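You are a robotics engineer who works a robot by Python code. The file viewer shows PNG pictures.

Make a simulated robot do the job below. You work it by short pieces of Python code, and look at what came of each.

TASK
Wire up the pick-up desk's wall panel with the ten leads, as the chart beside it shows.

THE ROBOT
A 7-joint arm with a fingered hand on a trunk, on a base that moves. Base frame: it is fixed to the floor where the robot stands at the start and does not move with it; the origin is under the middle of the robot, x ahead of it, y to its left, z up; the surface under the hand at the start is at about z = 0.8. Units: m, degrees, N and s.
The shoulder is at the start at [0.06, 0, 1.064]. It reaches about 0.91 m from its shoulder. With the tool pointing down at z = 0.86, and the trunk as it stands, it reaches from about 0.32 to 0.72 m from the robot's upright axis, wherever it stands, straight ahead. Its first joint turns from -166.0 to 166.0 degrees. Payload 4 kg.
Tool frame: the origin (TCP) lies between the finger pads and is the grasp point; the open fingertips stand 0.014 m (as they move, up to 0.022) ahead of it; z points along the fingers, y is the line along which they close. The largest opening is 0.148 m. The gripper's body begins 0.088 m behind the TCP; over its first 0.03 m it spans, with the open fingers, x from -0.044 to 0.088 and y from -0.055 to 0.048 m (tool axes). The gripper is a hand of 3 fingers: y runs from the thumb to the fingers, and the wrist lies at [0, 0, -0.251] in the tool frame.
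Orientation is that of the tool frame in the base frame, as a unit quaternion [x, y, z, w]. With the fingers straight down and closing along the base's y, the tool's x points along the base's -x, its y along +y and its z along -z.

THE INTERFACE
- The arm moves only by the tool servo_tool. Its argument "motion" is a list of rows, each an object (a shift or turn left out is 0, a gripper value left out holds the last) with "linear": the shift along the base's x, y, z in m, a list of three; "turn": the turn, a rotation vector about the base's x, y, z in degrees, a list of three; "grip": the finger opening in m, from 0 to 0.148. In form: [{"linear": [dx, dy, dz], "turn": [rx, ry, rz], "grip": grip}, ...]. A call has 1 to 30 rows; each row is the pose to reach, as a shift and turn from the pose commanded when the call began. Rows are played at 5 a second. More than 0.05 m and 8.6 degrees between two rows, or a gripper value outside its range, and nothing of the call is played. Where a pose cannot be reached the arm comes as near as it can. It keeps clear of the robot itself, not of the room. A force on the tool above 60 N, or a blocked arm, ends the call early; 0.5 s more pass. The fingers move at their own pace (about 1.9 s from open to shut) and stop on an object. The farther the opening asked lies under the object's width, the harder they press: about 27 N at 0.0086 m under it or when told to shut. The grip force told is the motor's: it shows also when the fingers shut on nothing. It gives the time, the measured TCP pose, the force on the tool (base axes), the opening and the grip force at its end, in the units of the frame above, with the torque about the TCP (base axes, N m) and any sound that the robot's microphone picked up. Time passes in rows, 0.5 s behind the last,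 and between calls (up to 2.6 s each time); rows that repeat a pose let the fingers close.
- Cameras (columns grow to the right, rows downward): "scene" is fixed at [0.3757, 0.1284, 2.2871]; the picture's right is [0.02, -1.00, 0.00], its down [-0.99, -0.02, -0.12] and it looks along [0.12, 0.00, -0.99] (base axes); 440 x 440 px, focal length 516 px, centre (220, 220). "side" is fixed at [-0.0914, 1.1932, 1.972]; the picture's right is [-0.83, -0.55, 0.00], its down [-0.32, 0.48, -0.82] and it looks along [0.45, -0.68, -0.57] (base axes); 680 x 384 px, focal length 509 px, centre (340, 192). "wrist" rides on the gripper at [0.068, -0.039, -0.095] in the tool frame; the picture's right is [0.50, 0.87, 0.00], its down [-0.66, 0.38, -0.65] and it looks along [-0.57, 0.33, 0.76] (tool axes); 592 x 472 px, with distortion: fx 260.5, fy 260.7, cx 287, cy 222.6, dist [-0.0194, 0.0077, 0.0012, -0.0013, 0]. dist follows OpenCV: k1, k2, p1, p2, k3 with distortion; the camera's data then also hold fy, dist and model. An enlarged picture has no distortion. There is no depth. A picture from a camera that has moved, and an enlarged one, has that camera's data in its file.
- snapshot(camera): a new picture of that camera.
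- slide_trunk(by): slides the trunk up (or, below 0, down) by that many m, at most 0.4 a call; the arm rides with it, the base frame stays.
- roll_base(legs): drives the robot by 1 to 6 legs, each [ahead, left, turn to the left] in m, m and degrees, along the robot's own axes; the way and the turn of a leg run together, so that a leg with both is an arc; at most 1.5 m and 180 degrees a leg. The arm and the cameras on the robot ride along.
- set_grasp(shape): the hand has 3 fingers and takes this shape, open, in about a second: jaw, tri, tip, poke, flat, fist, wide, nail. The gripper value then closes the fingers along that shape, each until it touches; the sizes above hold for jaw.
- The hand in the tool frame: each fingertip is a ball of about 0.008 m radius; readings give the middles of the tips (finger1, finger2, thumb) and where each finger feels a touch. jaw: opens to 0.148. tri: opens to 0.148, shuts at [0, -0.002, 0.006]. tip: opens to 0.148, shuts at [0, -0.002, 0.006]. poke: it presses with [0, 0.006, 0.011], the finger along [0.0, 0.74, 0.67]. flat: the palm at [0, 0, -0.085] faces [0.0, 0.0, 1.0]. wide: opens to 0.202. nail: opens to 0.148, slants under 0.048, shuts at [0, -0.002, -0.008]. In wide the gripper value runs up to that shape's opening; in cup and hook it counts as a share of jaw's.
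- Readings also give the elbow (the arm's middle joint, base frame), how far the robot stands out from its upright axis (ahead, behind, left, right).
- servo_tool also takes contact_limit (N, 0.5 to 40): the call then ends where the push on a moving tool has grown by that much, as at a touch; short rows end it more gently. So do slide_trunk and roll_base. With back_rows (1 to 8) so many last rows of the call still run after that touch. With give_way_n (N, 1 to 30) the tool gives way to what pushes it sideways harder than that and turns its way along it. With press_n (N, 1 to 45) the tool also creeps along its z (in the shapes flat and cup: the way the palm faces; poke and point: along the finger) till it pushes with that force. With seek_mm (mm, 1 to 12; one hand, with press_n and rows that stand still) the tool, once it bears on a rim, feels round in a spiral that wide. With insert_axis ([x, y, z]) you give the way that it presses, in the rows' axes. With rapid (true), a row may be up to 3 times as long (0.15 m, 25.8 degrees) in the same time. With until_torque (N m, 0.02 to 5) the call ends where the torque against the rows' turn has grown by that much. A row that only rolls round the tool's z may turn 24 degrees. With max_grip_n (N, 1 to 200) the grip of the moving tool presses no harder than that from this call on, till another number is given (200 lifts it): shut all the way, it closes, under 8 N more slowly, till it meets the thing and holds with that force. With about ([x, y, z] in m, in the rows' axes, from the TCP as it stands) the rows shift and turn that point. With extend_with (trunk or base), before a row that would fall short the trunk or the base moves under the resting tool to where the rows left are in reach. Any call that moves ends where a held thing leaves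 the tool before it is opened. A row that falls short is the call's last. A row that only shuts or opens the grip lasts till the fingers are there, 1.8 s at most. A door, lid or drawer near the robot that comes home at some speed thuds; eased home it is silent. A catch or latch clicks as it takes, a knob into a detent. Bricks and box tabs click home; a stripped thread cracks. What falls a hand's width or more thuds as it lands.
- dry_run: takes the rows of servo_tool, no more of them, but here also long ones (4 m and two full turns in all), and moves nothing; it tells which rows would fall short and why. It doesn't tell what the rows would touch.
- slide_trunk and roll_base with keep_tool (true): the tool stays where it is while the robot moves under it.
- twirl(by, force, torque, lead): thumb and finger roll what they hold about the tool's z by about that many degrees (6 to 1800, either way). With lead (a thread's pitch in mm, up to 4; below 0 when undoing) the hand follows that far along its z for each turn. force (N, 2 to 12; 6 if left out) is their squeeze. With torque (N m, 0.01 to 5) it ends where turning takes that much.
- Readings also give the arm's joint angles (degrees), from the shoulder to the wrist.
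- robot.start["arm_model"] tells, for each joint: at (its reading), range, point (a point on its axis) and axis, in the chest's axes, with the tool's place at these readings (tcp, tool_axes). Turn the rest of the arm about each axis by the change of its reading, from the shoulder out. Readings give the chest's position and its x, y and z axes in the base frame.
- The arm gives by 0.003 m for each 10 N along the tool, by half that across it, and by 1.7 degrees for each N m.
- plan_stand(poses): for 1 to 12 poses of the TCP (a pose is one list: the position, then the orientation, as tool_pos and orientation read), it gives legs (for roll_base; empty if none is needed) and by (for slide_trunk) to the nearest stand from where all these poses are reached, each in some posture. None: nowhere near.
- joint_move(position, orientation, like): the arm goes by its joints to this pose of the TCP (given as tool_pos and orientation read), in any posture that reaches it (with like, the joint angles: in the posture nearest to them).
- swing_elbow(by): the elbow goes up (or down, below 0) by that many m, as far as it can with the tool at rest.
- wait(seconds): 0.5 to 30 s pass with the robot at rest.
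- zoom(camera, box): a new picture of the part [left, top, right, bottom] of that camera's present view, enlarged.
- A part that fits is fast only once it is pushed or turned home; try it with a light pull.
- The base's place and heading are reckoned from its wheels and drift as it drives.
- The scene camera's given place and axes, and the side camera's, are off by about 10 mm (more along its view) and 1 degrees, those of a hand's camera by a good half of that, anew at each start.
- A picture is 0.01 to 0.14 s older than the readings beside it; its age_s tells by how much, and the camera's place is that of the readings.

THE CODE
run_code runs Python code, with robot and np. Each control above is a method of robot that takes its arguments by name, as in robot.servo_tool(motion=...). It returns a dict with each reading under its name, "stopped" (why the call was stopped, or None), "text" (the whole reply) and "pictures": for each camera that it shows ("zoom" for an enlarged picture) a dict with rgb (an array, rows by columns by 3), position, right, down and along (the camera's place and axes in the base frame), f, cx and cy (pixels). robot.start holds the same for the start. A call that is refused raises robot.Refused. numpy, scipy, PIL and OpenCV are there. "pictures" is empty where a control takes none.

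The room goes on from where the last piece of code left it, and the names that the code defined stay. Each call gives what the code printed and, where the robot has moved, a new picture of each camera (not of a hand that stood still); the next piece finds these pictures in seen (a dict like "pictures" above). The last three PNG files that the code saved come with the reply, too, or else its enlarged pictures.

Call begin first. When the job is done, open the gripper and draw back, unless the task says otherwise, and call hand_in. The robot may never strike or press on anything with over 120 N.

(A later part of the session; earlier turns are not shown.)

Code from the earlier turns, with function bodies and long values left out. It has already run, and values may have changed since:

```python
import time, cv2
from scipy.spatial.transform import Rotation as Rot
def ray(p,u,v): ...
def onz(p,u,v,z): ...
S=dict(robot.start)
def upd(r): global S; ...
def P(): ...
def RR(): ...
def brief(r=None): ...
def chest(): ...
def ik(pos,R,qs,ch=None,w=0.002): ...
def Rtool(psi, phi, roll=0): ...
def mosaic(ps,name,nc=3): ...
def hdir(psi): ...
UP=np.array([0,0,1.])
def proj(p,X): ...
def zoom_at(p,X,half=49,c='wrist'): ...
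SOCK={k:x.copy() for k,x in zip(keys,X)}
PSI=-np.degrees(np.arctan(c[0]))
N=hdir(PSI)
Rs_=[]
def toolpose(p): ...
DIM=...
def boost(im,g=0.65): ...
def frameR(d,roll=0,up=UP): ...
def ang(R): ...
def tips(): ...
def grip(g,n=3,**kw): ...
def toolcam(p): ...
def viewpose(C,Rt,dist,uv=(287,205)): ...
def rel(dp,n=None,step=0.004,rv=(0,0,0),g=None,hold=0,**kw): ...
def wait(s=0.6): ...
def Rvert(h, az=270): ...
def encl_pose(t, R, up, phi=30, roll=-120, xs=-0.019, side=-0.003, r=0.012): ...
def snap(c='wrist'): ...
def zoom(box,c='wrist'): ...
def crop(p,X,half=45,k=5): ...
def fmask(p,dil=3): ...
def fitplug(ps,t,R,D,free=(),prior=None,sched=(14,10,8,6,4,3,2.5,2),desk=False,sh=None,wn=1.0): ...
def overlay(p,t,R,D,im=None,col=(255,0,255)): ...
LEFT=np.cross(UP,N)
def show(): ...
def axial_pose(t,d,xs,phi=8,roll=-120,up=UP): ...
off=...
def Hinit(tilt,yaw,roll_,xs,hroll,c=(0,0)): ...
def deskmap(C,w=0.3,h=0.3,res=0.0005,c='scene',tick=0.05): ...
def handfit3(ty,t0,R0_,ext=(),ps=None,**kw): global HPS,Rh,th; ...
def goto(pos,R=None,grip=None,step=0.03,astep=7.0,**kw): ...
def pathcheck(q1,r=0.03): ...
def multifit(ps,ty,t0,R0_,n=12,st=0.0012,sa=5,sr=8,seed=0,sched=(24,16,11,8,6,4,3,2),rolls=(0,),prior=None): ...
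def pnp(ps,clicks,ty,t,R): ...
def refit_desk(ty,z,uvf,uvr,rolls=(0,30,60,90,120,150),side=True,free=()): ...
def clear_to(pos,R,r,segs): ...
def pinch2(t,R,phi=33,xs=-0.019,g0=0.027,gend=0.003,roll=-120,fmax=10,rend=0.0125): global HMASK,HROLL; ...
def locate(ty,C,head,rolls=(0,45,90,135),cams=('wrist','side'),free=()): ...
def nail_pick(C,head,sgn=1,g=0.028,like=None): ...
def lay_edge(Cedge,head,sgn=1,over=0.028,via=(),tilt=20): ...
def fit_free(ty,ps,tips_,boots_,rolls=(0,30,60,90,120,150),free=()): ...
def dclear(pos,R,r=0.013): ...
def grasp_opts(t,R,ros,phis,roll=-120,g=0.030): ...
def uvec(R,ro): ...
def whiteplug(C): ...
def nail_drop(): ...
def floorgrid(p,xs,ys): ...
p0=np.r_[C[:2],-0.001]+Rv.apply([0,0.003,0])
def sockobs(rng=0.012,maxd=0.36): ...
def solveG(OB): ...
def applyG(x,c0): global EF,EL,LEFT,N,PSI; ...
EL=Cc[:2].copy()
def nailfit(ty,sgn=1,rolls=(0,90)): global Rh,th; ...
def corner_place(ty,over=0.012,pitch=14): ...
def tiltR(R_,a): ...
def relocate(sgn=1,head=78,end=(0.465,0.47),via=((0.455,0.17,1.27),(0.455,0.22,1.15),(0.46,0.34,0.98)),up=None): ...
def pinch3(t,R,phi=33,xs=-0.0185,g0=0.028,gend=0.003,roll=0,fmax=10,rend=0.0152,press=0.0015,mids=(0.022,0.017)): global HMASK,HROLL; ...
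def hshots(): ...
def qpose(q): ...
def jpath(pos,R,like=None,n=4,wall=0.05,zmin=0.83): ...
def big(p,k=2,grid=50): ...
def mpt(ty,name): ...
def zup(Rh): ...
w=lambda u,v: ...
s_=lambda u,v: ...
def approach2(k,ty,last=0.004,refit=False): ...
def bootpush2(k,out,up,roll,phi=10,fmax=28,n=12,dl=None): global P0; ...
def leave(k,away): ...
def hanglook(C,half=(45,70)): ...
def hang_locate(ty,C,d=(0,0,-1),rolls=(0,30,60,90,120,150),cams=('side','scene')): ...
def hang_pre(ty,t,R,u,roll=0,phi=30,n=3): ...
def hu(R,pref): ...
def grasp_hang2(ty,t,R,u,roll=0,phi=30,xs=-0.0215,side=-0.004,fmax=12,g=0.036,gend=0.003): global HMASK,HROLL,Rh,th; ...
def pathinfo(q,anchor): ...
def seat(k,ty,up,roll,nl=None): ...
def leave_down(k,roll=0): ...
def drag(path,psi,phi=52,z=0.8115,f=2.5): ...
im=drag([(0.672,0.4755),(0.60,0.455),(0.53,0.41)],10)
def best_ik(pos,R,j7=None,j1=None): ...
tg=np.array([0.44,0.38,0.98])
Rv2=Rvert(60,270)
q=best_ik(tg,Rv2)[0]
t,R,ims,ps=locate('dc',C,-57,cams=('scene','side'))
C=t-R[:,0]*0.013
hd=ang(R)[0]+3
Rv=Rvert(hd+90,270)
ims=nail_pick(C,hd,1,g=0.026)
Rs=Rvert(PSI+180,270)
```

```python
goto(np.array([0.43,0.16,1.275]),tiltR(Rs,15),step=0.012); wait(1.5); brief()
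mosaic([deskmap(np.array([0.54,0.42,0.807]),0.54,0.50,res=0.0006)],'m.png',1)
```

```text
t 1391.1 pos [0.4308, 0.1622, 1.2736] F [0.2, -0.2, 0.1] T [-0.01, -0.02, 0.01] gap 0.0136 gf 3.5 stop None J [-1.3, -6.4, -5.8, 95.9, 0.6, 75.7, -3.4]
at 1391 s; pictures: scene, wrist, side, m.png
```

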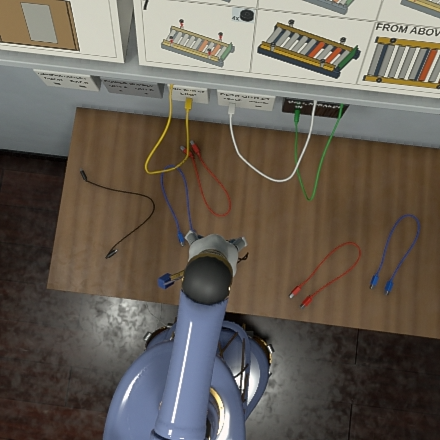

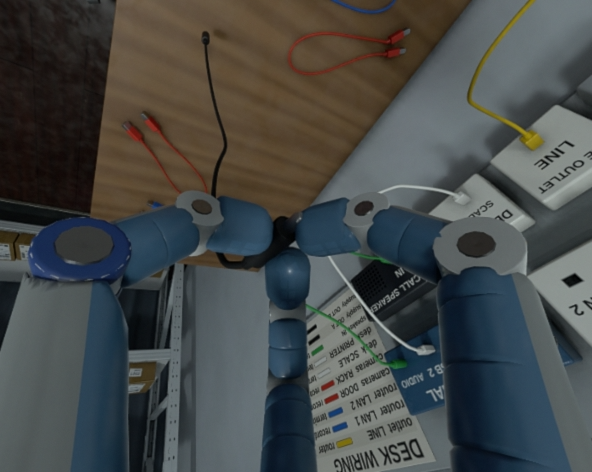

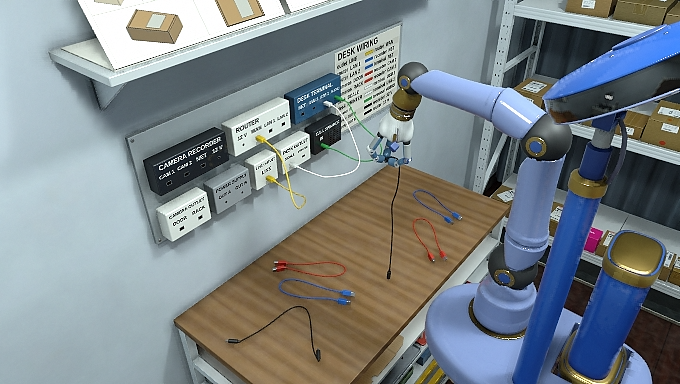

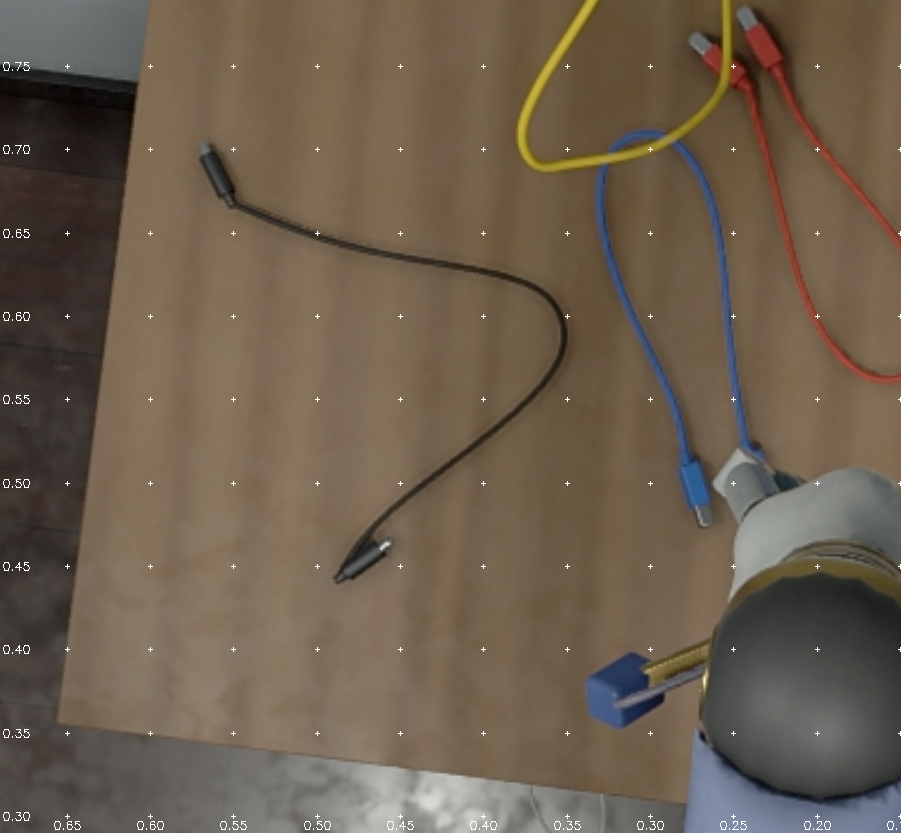

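```python
goto(np.array([0.415,0.14,1.27]),tiltR(Rs,15),step=0.012); wait(1)
goto(np.array([0.405,0.22,1.15]),tiltR(Rs,8),step=0.012); goto(np.array([0.41,0.36,0.97]),Rs,step=0.012); goto(np.array([0.412,0.48,0.835]),Rs,step=0.012); goto(np.array([0.426,0.615,0.822]),Rs,step=0.01); wait(1); show(); brief()
z=toolcam(zoom([207,160,367,288])); z['mask']=fmask(z)
mosaic([deskmap(np.array([0.42,0.38,0.807]),0.60,0.24,res=0.0007),boost(z['rgb'],0.5)],'m.png',2)
```

```text
t 1410.6 pos [0.4274, 0.6153, 0.821] F(n,l,u) [ 0.1 -0.1 -0.2] gap 0.0137 gf 4.1 r [13.2 12.8 17.1] touch XXX
t 1410.6 pos [0.4274, 0.6153, 0.821] F [1.2, -0.8, 0.6] T [-0.02, 0.01, 0.03] gap 0.0137 gf 4.1 stop None J [-48.1, 56.6, 5.2, 82.9, -6.6, 40.8, 57.3]
at 1411 s; pictures: scene, wrist, side, m.png
```

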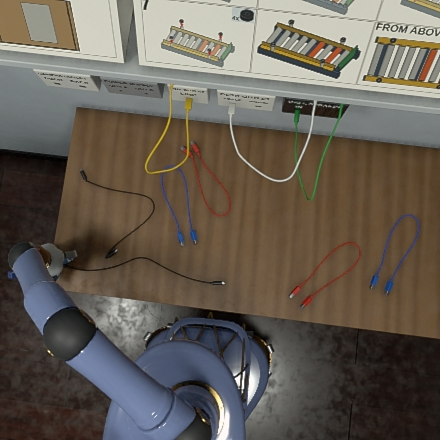

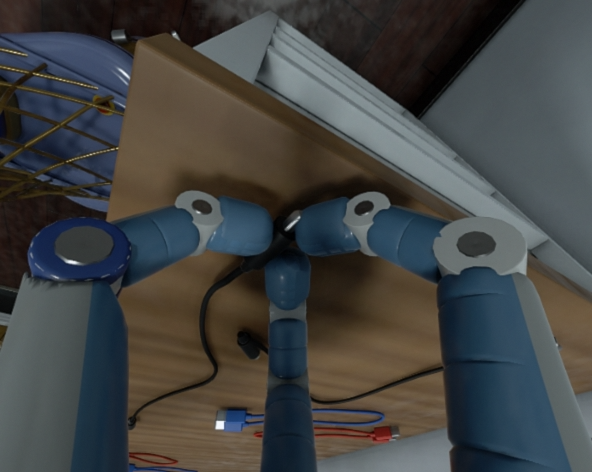

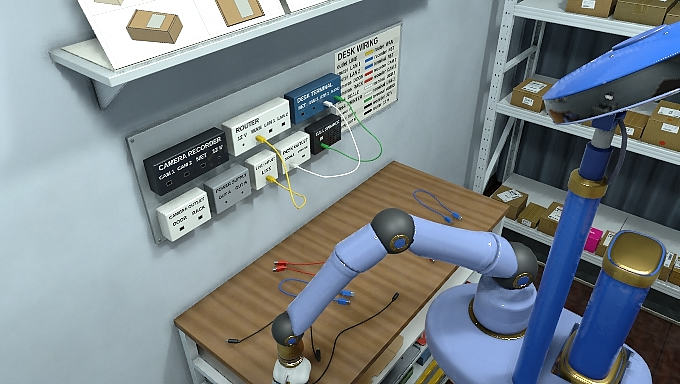

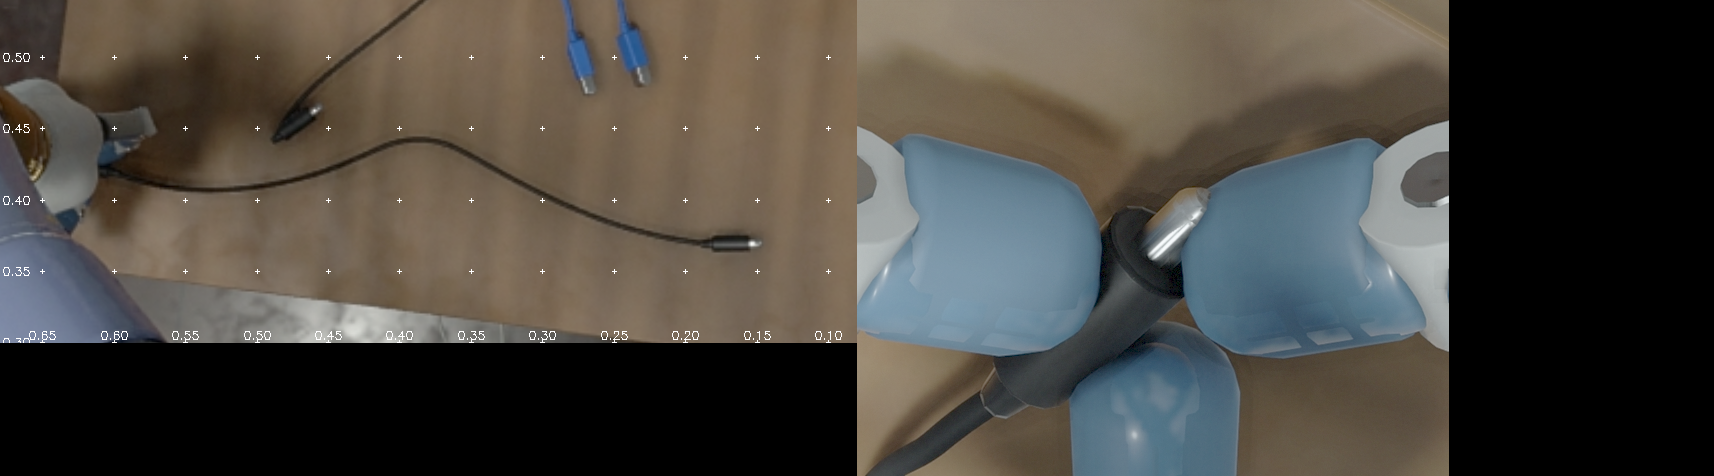

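```python
def onzt(z,u,v,zt):
    o,d=ray(z,u,v); return o+d*(zt-o[2])/d[2]
a=onzt(z,291,252,-0.0055); b=onzt(z,140,403,-0.0055); print(a,b,np.linalg.norm(a-b))
Rh=frameR(a-b,0,up=np.array([0,0,-1.])); th=a
th,Rh,D,sco=fitplug([z],th,Rh,DIM['dc'],sched=(10,8,6,4,3,2),prior=lambda t,R:np.array([((t-R[:,0]*0.013)[2]+0.0055)/0.001])); print(th*1000,Rh[:,0],sco)
def edge_place(E,head,over=0.023,pitch=25):
    d=hdir(head); dd=d*np.cos(np.radians(pitch))-UP*np.sin(np.radians(pitch)); dm=d*np.cos(np.radians(pitch*0.8))-UP*np.sin(np.radians(pitch*0.8))
    Rw=RR().as_matrix()@Rh; A0=Rot.align_vectors([d],[Rw[:,0]])[0]; R0_=A0*RR(); Rt=Rot.from_rotvec(np.cross(UP,d)*np.radians(pitch))*R0_
    E=np.r_[E[:2],0.8025]; p1=E+d*(over+0.026)+UP*0.012-R0_.apply(th); p2=E+dm*over+dd*0.026-Rt.apply(th)
    print('ik',ik(p2,Rt,np.array(S['joint angles'])))
    goto(p1,R0_,step=0.006); goto(p2,Rt,step=0.003,astep=4,contact_limit=3); wait(1); show(); print('off',((P()-p2)*1000).round(1))
    return boost(zoom([187,140,387,300])['rgb'],0.5)
Ee=EL+N[:2]*0.078; print(Ee)
im=edge_place(Ee,PSI+90,pitch=18); mosaic([overlay(z,th,Rh,D),im],'m.png',2)
```

```text
[ 0.0067 -0.0051 -0.0055] [-0.024  -0.009  -0.0055] 0.030925328674764475
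[ 6.9744 -4.1823 -4.5514] [ 0.9885  0.1502 -0.0195] 0.5335054615962094
[0.4322 0.6482]
ik (array([-58.8582,  93.4147,   1.9249,  12.777 , -11.3122,  88.1992,  53.2447]), np.float64(0.006683811180692044), np.float64(2.394040600501418))
Traceback (most recent call last):
  File "code202", line 14, in <module>
    im=edge_place(Ee,PSI+90,pitch=18); mosaic([overlay(z,th,Rh,D),im],'m.png',2)
  File "code202", line 11, in edge_place
    goto(p1,R0_,step=0.006); goto(p2,Rt,step=0.003,astep=4,contact_limit=3); wait(1); show(); print('off',((P()-p2)*1000).round(1))
                             ~~~~^^^^^^^^^^^^^^^^^^^^^^^^^^^^^^^^^^^^^^^^^^
  File "code91", line 10, in goto
    if ep>0.008 or ea>3: raise RuntimeError('fell short %.3f %.1f %s'%(ep,ea,S['joint angles']))
                         ^^^^^^^^^^^^^^^^^^^^^^^^^^^^^^^^^^^^^^^^^^^^^^^^^^^^^^^^^^^^^^^^^^^^^^^
RuntimeError: fell short 0.005 4.3 [-58.2, 93.6, 2.9, 11.7, -10.4, 87.7, 52.3]
at 1417 s; pictures: scene, wrist, side
```

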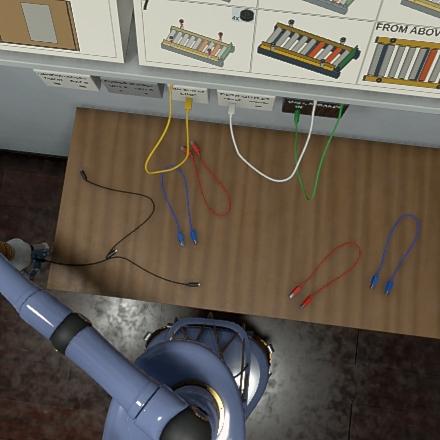

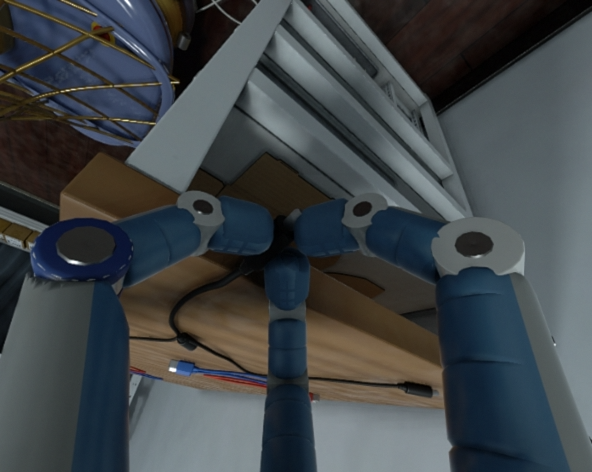

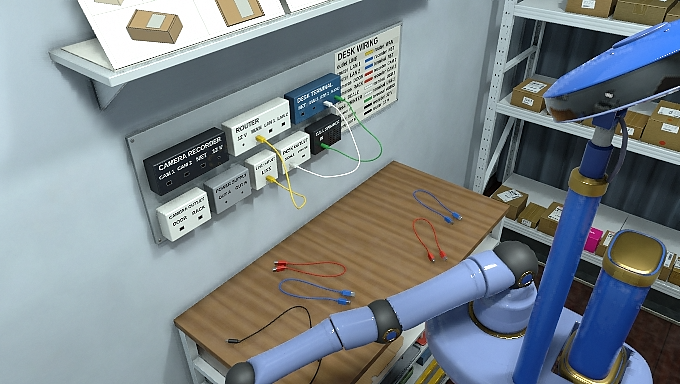

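```python
rel([0,0,0],n=1); tp,Rt=toolpose(snap()); tw=tp+Rt@th; Rw=Rt@Rh; rear=tw-Rw[:,0]*0.026; print('rear out %.1f z %.4f'%((rear[:2]-EL)@LEFT[:2]*1000,rear[2]),ang(Rw)); show()
z=zoom([167,160,367,320]); im=boost(z['rgb'],0.5)
for s in np.arange(0.03,0.13,0.01):
    u,v,_=proj(z,np.r_[EL+N[:2]*s,0.8])[0]; cv2.circle(im,(int(u),int(v)),2,(255,0,0),-1)
mosaic([im,boost(zoom_at(snap('scene'),np.r_[Ee,0.8],20,'scene')['rgb'],0.6)],'m.png',2)
```

```text
rear out 21.7 z 0.8010 [ 83.2 -13.8  13.6]
t 1418.7 pos [0.4408, 0.6885, 0.7924] F(n,l,u) [ 0.1 -0.2 -0.2] gap 0.0136 gf 3.4 r [12.8 12.8 17.1] touch XXX
at 1419 s; pictures: scene, wrist, side, m.png
```

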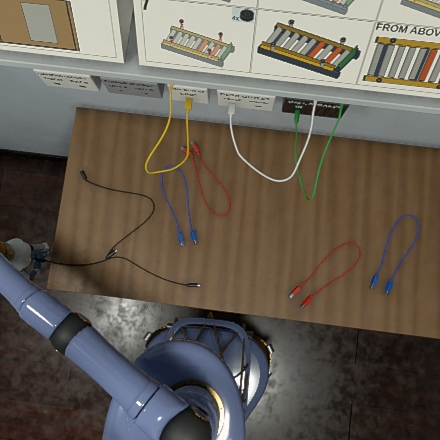

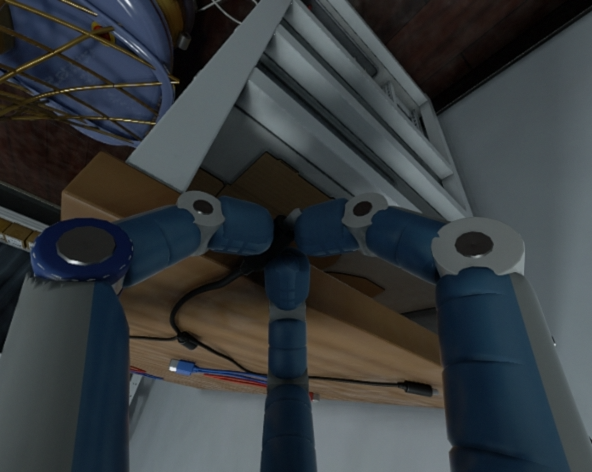

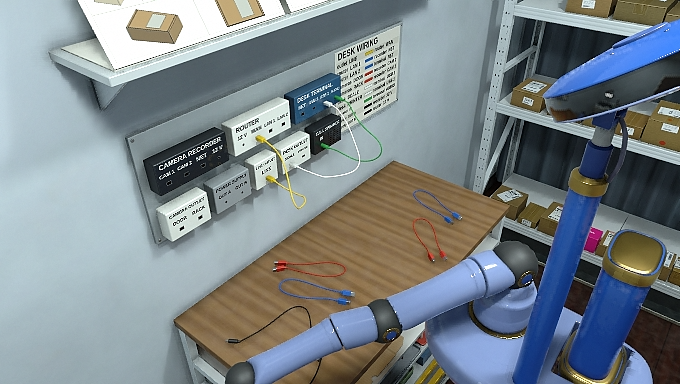

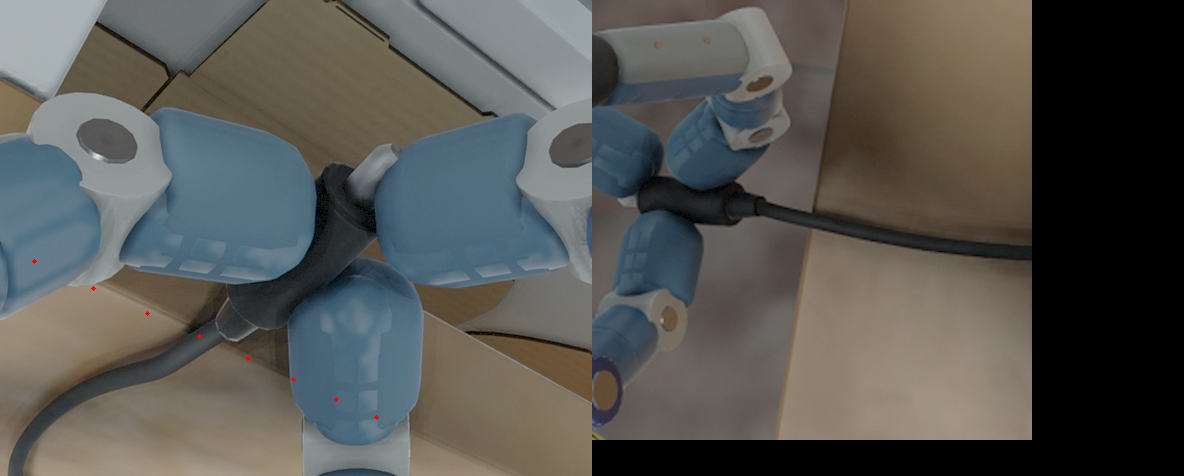

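```python
upd(robot.slide_trunk(by=-0.07,keep_tool=True)); brief()
tp,Rt=toolpose(snap()); tw=tp+Rt@th; Rw=Rt@Rh; rear=tw-Rw[:,0]*0.026; o_=(rear[:2]-EL)@LEFT[:2]
rel(LEFT*(0.0225-o_)+UP*(0.7965-rear[2]),step=0.002,hold=2); wait(0.5)
tp,Rt=toolpose(snap()); rear=tp+Rt@(th-Rh[:,0]*0.026); print('rear out %.1f z %.4f'%((rear[:2]-EL)@LEFT[:2]*1000,rear[2]))
sh=lambda:boost(zoom_at(snap('scene'),np.r_[Ee,0.8],20,'scene')['rgb'],0.6)
grip(0.020,4,max_grip_n=200); grip(0.03,3); ims=[sh()]; grip(0.042,2); wait(1.5); ims.append(sh())
rel(UP*0.04-LEFT*0.005,step=0.008,rv=np.cross(UP,LEFT)*-10); wait(0.5); ims.append(sh())
mosaic(ims,'m.png',3)
```

```text
t 1419.8 pos [0.44, 0.6877, 0.7916] F [0.4, -0.3, 0.4] T [0.04, 0.02, -0.03] gap 0.0136 gf 3.5 stop None J [-58.4, 95.6, 6.2, 1.4, -13.7, 96.1, 51.0]
rear out 23.3 z 0.7961
at 1428 s; pictures: scene, wrist, side, m.png
```

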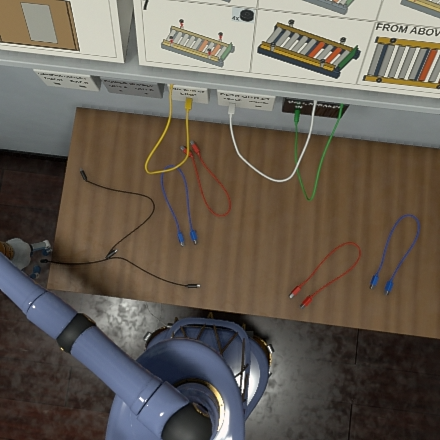

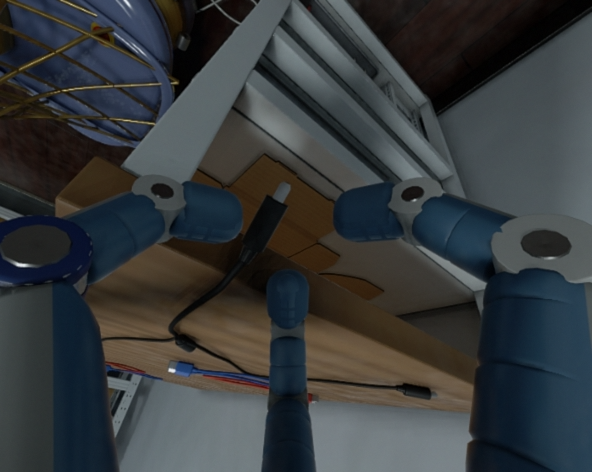

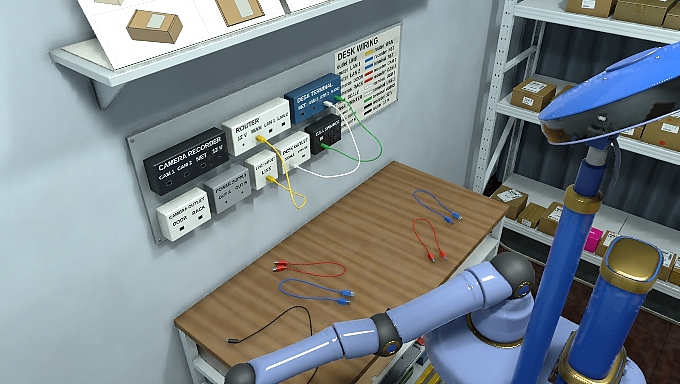

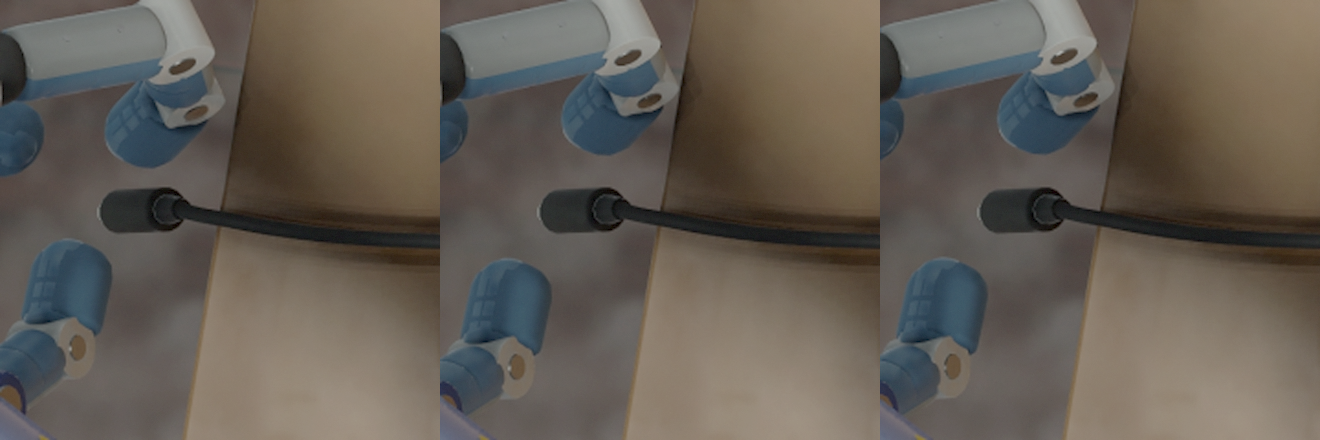

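```python
print(S['text'][:200]); brief()
zw=zoom([207,170,327,266]); zs=zoom_at(snap('scene'),np.r_[Ee+LEFT[:2]*0.02,0.79],14,'scene')
a=ray(zw,*proj(zw,onzt(snap(),285,184,0.77))[0,:2]) if False else None
p=snap(); d1=ray(p,285,184); d2=ray(p,244,260)
uv1=proj(zw,d1[0]+d1[1]*0.15)[0,:2]; uv2=proj(zw,d2[0]+d2[1]*0.15)[0,:2]
s0=zoom_at(snap('scene'),np.r_[Ee,0.8],20,'scene')
t,R,ims=fit_free('dc',[zw,s0],[uv1,(103,211)],[uv2,(183,209)])
print('rear out',((t-R[:,0]*0.026)[:2]-EL)@LEFT[:2],(t-R[:,0]*0.026)[2])
F=frameR(R[:,0])
for ph in (35,40,45,50):
    for xs in (-0.0215,-0.019):
        gp,gR=encl_pose(t,R,F[:,2],ph,-120,xs=xs,side=-0.005); q,e,a=best_ik(gp,gR); print(ph,xs,dclear(gp,gR,0.0204),dclear(gp,gR,0.014),q.round(0),round(e,4))
mosaic(ims,'m.png',2)
```

```text
time: 1427.6
tool_pos: [0.4414, 0.6865, 0.7885]
orientation: [0.69, 0.712, -0.104, 0.079]
contact_force: [-0.4, 0.3, -0.4]
mean force: [0.06, -0.26, 0.33]
torque: [0.02, 0.02, 0.03]
finger_gap: 0.0406
t 1427.6 pos [0.4414, 0.6865, 0.7885] F [-0.4, 0.3, -0.4] T [0.02, 0.02, 0.03] gap 0.0406 gf 0.1 stop None J [-58.3, 95.0, 6.2, 3.2, -13.7, 94.9, 51.3]
len 0.04161551758220966 0.0435 [0.0004 0.0004] [0.0001 0.0001]
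fit [0.4348 0.6847 0.7718] [ 88.9 -42.4   1.3] [(0.8, 1)] [array([-0., -0.])] {}
rear out 0.017425488453861594 0.7893319335569443
35 -0.0215 -9.7 -8.2 [-50.  58.   2.  81.  14.  32.   5.] 0.0
35 -0.019 -10.5 -7.6 [-50.  58.   2.  81.  13.  32.   5.] 0.0
40 -0.0215 -8.6 -6.6 [-52.  60.   0.  77.   8.  38.  12.] 0.0
40 -0.019 -9.1 -5.9 [-53.  60.   0.  76.   8.  38.  12.] 0.0
45 -0.0215 -7.4 -4.7 [-55.  62.  -2.  71.   5.  45.  16.] 0.0
45 -0.019 -6.9 -4.0 [-55.  63.  -2.  70.   5.  45.  16.] 0.0
50 -0.0215 -6.1 -2.7 [-57.  65.  -3.  65.   1.  52.  20.] 0.0
50 -0.019 -4.8 -1.9 [-57.  66.  -3.  64.   1.  52.  20.] 0.0
at 1428 s; pictures: m.png
```

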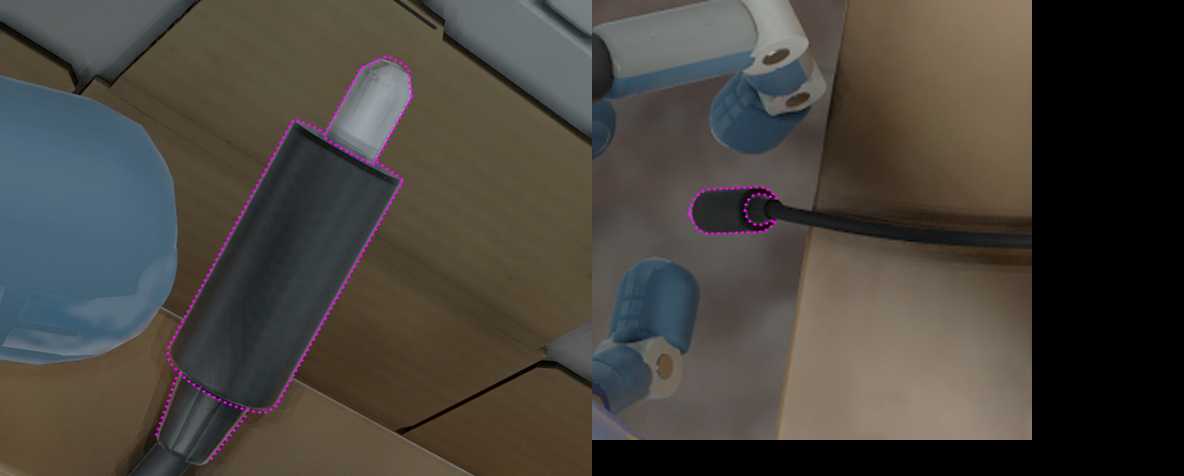

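```python
Pc=onz(s0,400,239,0.803); print(Pc,(Pc[:2]-EL)@LEFT[:2])
R_up=Rvert(PSI+180,270)
rel(-LEFT*0.0,rv=np.degrees((R_up*RR().inv()).as_rotvec()),n=4); brief()
goto(P()+UP*0.05,R_up,step=0.008); goto(np.array([0.42,0.60,0.92]),R_up); upd(robot.set_grasp(shape='jaw')); brief()
Rs_=Rtool(60,52,-60); off=Rs_.apply([-0.071,0.041,0.006]); p0=np.r_[Pc[:2],0.8115]-off; print(p0,best_ik(p0,Rs_))
```

```text
[0.4256 0.5991 0.803 ] -0.04957179280460531
t 1427.9 pos [0.4432, 0.6896, 0.7901] F [-0.6, -0.4, -0.6] T [0.02, 0.0, 0.02] gap 0.0406 gf 0.0 stop None J [-58.2, 94.7, 6.3, 3.6, -13.5, 94.5, 51.7]
Traceback (most recent call last):
  File "code206", line 4, in <module>
    goto(P()+UP*0.05,R_up,step=0.008); goto(np.array([0.42,0.60,0.92]),R_up); upd(robot.set_grasp(shape='jaw')); brief()
    ~~~~^^^^^^^^^^^^^^^^^^^^^^^^^^^^^
  File "code91", line 10, in goto
    if ep>0.008 or ea>3: raise RuntimeError('fell short %.3f %.1f %s'%(ep,ea,S['joint angles']))
                         ^^^^^^^^^^^^^^^^^^^^^^^^^^^^^^^^^^^^^^^^^^^^^^^^^^^^^^^^^^^^^^^^^^^^^^^
RuntimeError: fell short 0.051 16.3 [-58.1, 95.5, 6.5, 1.6, -13.3, 95.1, 51.3]
at 1429 s; pictures: scene, wrist, side
```

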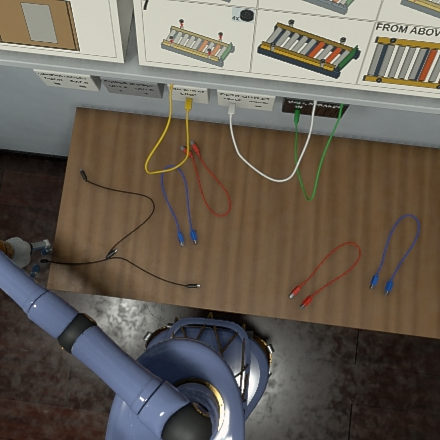

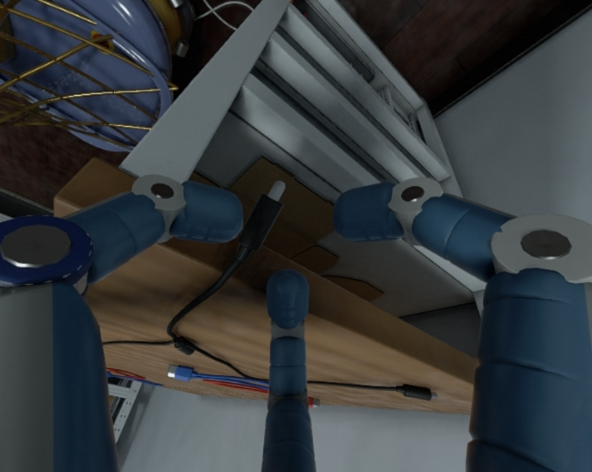

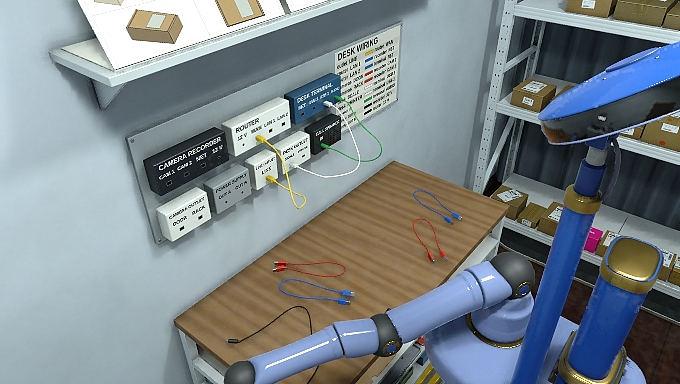

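```python
def jq(q):
    p_,R_=qpose(np.array(q,float)); return upd(robot.joint_move(position=[float(x) for x in p_],orientation=[float(x) for x in R_.as_quat()],like=[float(x) for x in q]))
qa=np.array(S['joint angles']); q1=qa+[0,-13,0,14,0,0,0]; print([qpose(qa+(q1-qa)*f)[0].round(3) for f in (0,0.3,0.6,1)],chest()[0])
jq(q1); brief()
jpath(np.array([0.42,0.62,0.93]),R_up,like=[-50,45,0,80,0,55,55],n=2); upd(robot.set_grasp(shape='jaw')); brief()
Rs_=Rtool(60,52,-60); off=Rs_.apply([-0.071,0.041,0.006]); p0=np.r_[Pc[:2],0.8115]-off; print(p0,best_ik(p0,Rs_))
```

```text
[array([0.443, 0.691, 0.791]), array([0.443, 0.695, 0.813]), array([0.442, 0.697, 0.835]), array([0.44 , 0.698, 0.864])] [-0.0091  0.2369  1.1071]
t 1429.6 pos [0.4402, 0.6989, 0.8633] F [0.2, 0.1, 0.1] T [-0.02, 0.03, -0.01] gap 0.0406 gf 0.0 stop None J [-58.2, 84.6, 6.8, 12.1, -13.6, 96.5, 51.0]
jpath [-51.2, 41.8, 1.8, 83.5, -1.3, 54.7, 54.3] 0.343 0.841
t 1433.2 pos [0.4201, 0.62, 0.931] F [-0.1, 0.3, -0.5] T [0.05, 0.04, 0.01] gap 0.143 gf 0.1 stop None J [-51.2, 41.9, 1.7, 83.3, -1.3, 54.8, 54.6]
[0.4561 0.6518 0.8667] (array([-30.74  ,  44.4807,  20.306 , 109.9982,  -6.5768,  -7.9707, 101.9779]), np.float64(4.594444057567485e-06), np.float64(0.0038936480315807233))
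at 1433 s; pictures: scene, wrist, side
```

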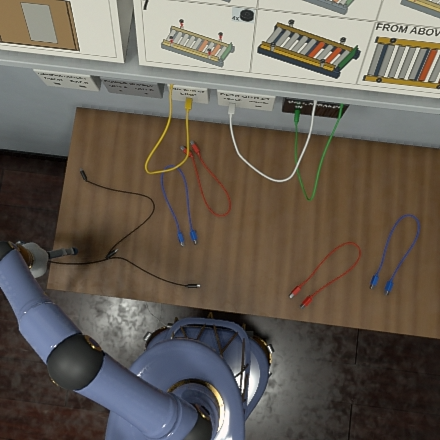

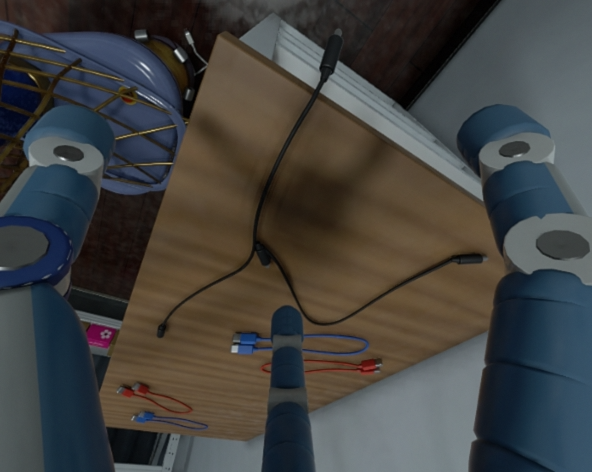

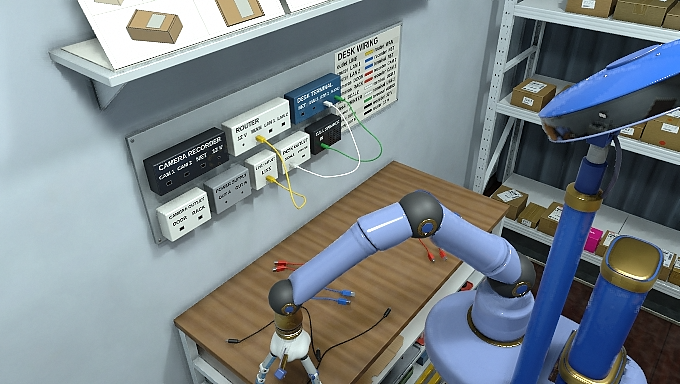

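```python
def feed(Pc,dvec,psi,phi=72):
    Rs_=Rtool(psi,phi,-60); off=Rs_.apply([-0.071,0.041,0.006]); p0=np.r_[Pc[:2],0.8115]-off
    goto(p0+UP*0.05,Rs_,step=0.015,grip=0.148); grip(0.148,2); goto(p0+UP*0.016,Rs_,step=0.01); wait(0.6)
    c=p0+off-(P()+RR().apply(tips()[1])); c[2]=0; p0=p0+c; goto(p0+UP*0.012,Rs_); wait(0.5)
    goto(p0-UP*0.004,Rs_,step=0.002,contact_limit=2); show(); a=P()
    rel(dvec,step=0.0015,hold=2,press_n=2.5,insert_axis=[0,0,-1]); show(); print('moved',((P()-a)*1000).round(1))
    rel(UP*0.008,step=0.002); rel(UP*0.04,step=0.01)
feed(Pc,LEFT*0.008,PSI+90)
gR=Rtool(PSI+90,84,-120); vp=viewpose(t+LEFT*0.005-R[:,0]*0.012,gR,0.175); goto(vp+UP*0.05,gR,grip=0.06); goto(vp,gR,step=0.01); wait(0.6); brief()
def edgefit(ty,t,R):
    C=t-R[:,0]*0.012; ps=[zoom_at(snap(),C,62),crop(zoom_at(snap('scene'),C,37,'scene'),C,70,3)]
    for p in ps: p['mask']=fmask(p)
    res=[]
    for dx in (0,0.004,-0.004):
        t1,R1,D,sco=fitplug(ps,t+LEFT*dx,R,DIM[ty],sched=(36,24,16,10,8,6,4,3,2)); res.append((sco,t1,R1,[p['SH'].copy() for p in ps]))
    res.sort(key=lambda r:-r[0]); sco,t,R,SH=res[0]
    for p,s_ in zip(ps,SH): p['SH']=s_
    rear=t-R[:,0]*0.026; print('fit',t,ang(R),round(sco,2),'rear out %.1f z %.4f'%((rear[:2]-EL)@LEFT[:2]*1000,rear[2]))
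    F=frameR(R[:,0]); print([(ph,dclear(*encl_pose(t,R,F[:,2],ph,-120,xs=-0.0205,side=-0.005),0.0204)) for ph in (30,35,40,45,50)])
    return t,R,[overlay(p,t,R,DIM[ty]) for p in ps]
t,R,ims=edgefit('dc',t+LEFT*0.003-UP*0.007,frameR(hdir(87)*0.66-UP*0.75)); mosaic(ims,'m.png',2)
```

```text
STOPPED stopped in row 8: the force on the tool changed by as much a
t 1440.2 pos [0.4358, 0.6735, 0.842] F(n,l,u) [-0.5 -0.9 -0.3] gap 0.1476 gf 0.0 r [81.5 82.1 82.6] touch ---
  stopped: stopped in row 8: the force on the tool changed by as much as was aske
t 1441.9 pos [0.4357, 0.6819, 0.8402] F(n,l,u) [ 0.  -1.4  2.4] gap 0.1477 gf 0.0 r [81.5 82.1 82.6] touch ---
moved [-0.1  8.4 -1.8]
t 1448.8 pos [0.4111, 0.6941, 0.8386] F [0.1, 0.5, -0.6] T [-0.01, -0.01, 0.03] gap 0.0608 gf 0.0 stop None J [-51.0, 55.4, 9.2, 76.3, -6.4, 43.8, 31.7]
fit [0.4327 0.6885 0.7602] [ 92.4 -51.3  16.3] 0.74 rear out 24.0 z 0.7805
[(30, -9.7), (35, -7.5), (40, -5.1), (45, -2.5), (50, 0.2)]
at 1449 s; pictures: scene, wrist, side, m.png
```

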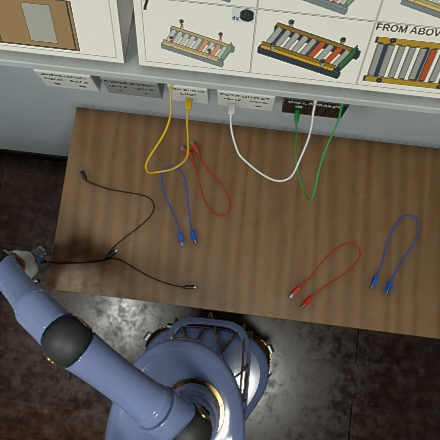

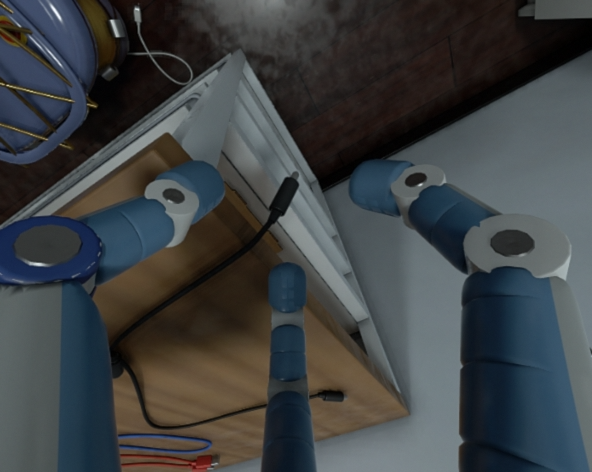

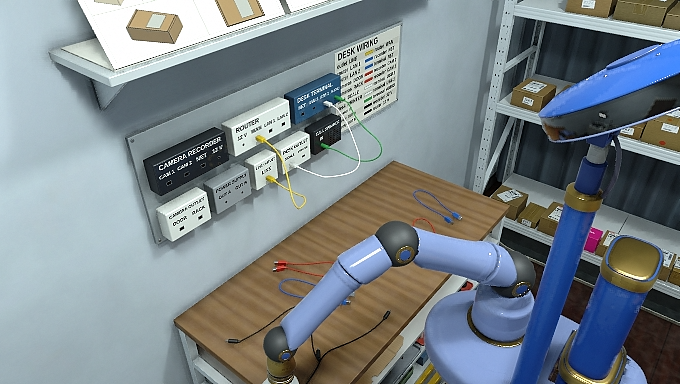

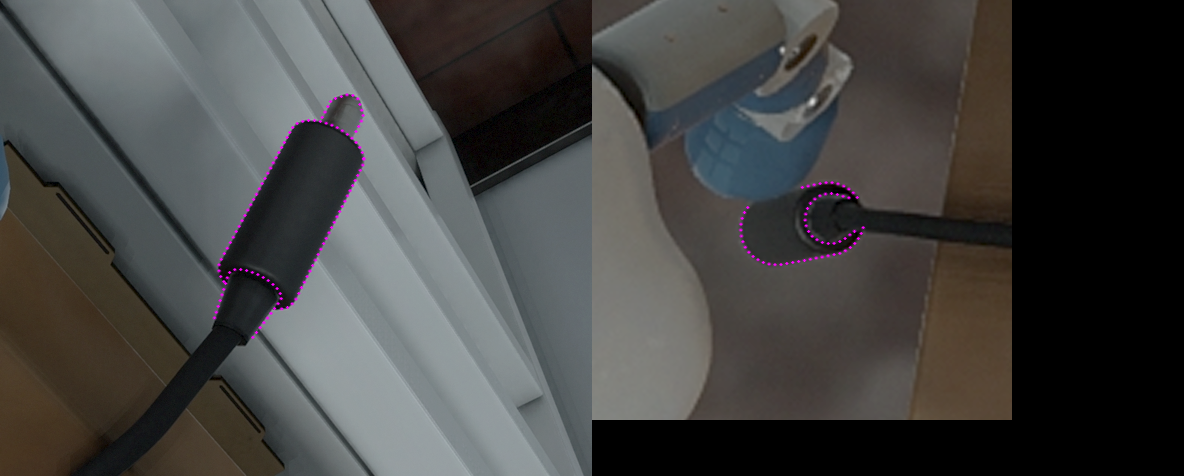

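```python
def edge_opt(t,R,ph,g=0.024,xs=-0.0205,side=-0.0045):
    best=max([(dclear(*encl_pose(t,R,uvec(R,ro),ph,-120,xs=xs,side=side),0.006+0.6*g),ro) for ro in range(-24,25,3)]); return best
print([(ph,edge_opt(t,R,ph)) for ph in (34,38,42,46)])
ph=41; cl_,ro=edge_opt(t,R,ph); u=uvec(R,ro); gp,gR=encl_pose(t,R,u,ph,-120,xs=-0.0205,side=-0.0045); print(cl_,ik(gp+u*0.028,gR,np.array(S['joint angles'])))
goto(gp+u*0.028+UP*0.02,gR,grip=0.026,step=0.01); brief()
ims=grasp_hang2('dc',t,R,u,roll=-120,phi=ph,xs=-0.0205,side=-0.0045,fmax=10,g=0.025,gend=0.004); mosaic([boost(i,0.7) for i in ims],'m.png',3)
```

```text
[(34, (-2.7, 9)), (38, (-0.5, 9)), (42, (1.6, 9)), (46, (4.1, 12))]
1.1 (array([-51.5087,  73.3234,   9.3618,  46.7531,  -6.6242,  65.7834,  26.3244]), np.float64(1.1713054222770142e-05), np.float64(0.004934171644811803))
t 1450.0 pos [0.4368, 0.6986, 0.8146] F [-0.2, 0.2, 0.2] T [-0.02, 0.02, -0.02] gap 0.0289 gf 10.0 stop None J [-51.3, 71.6, 9.7, 46.7, -6.7, 68.2, 26.3]
t 1458.4 pos [0.4338, 0.6783, 0.7781] F(n,l,u) [-0.2 -0.  -0.1] gap 0.0106 gf 10.3 r [12.3 10.9 12.2] touch XXX
nominal front(fwd,left,up) [17.52 -1.02 11.63] yaw,tilt,roll [ 0.1 41.   7.4]
t 1461.4 pos [0.4338, 0.6783, 0.7781] F(n,l,u) [-0.1  0.  -0. ] gap 0.0107 gf 10.3 r [12.3 11.9 12.2] touch XXX
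at 1461 s; pictures: scene, wrist, side, m.png
```

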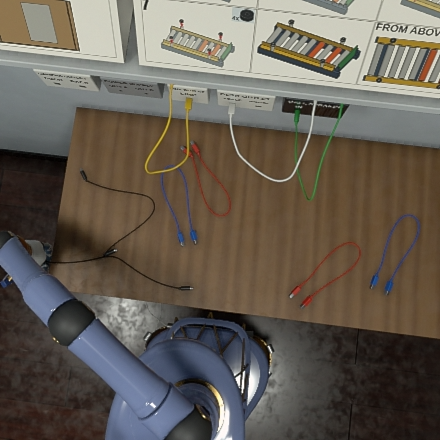

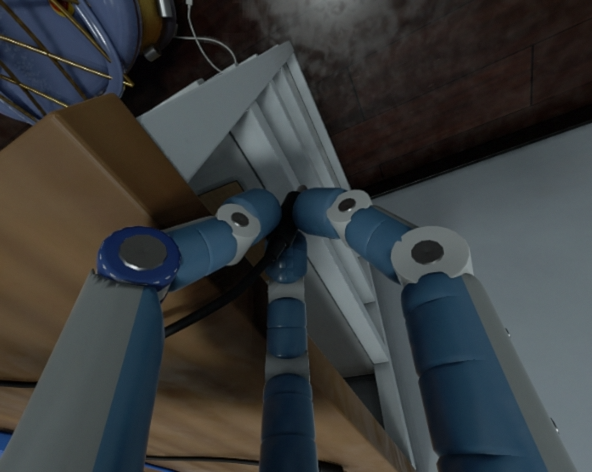

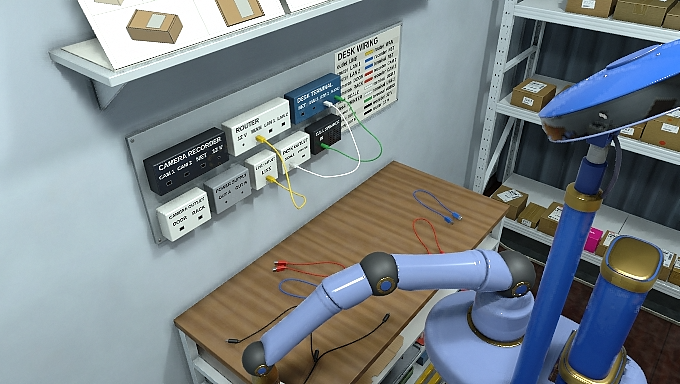

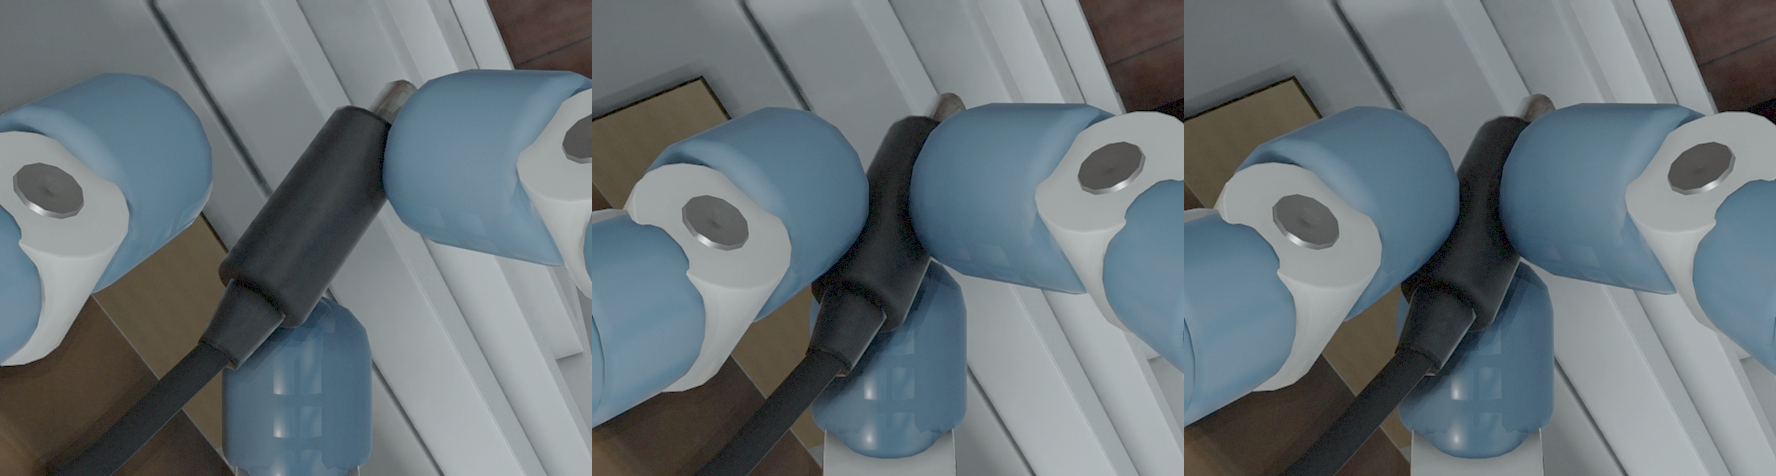

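```python
rel(LEFT*0.004+UP*0.04,step=0.008); goto(np.array([0.42,0.62,0.92]),Rtool(75,80,-120),step=0.012); goto(np.array([0.43,0.54,1.10]),Rtool(55,55,-120),step=0.014); brief()
Rn=axial_pose(SOCK['RT12'],N,0,22,-120,UP)[1]; tg=SOCK['RT12']-N*0.16+LEFT*0.10+UP*0.01
goto(np.array([0.52,0.48,1.28]),Rtool(35,35,-120),step=0.014); wait(1); show(); brief()
ims=handfit3('dc',*Hinit(25,0,0,-0.018,-120),ext=('side','scene'),n=10,sa=5,st=0.0012); print(best_ik(tg,Rn)); mosaic(ims,'m.png',3)
```

```text
t 1469.0 pos [0.4289, 0.538, 1.0993] F [-0.2, 0.8, 0.2] T [0.02, -0.01, -0.01] gap 0.0102 gf 6.9 stop None J [-22.4, 3.5, 16.8, 118.7, 25.8, 27.0, 18.1]
t 1473.6 pos [0.5204, 0.4809, 1.2797] F(n,l,u) [-0.3  0.  -0.1] gap 0.0105 gf 6.9 r [12.8 12.6 11.8] touch XXX
t 1473.6 pos [0.5204, 0.4809, 1.2797] F [-0.6, 0.2, 0.1] T [-0.02, -0.01, 0.0] gap 0.0105 gf 6.9 stop None J [-15.8, -5.6, 12.9, 106.4, 23.8, 26.4, 32.3]
    front(fwd,left,up) [21.11 -0.26  4.95] yaw,tilt,roll [ 0.2 20.5 -0. ] 0.55 [array([-1. ,  0.9]), array([0.2, 1.2])]
    front(fwd,left,up) [20.96 -0.21  5.  ] yaw,tilt,roll [ 0.1 20.5 18.8] 0.55 [array([-1. ,  0.8]), array([0.1, 1.3])]
    front(fwd,left,up) [20.73 -0.08  5.07] yaw,tilt,roll [-0.  20.4 -1.6] 0.54 [array([-0.9,  0.7]), array([-0.6,  0.6])]
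(array([-34.3765,  12.2228,   1.6312,  92.7526, 106.5777, -36.0398, -34.6607]), np.float64(9.661889017438257e-06), np.float64(0.008046011240003936))
at 1474 s; pictures: scene, wrist, side, m.png
```

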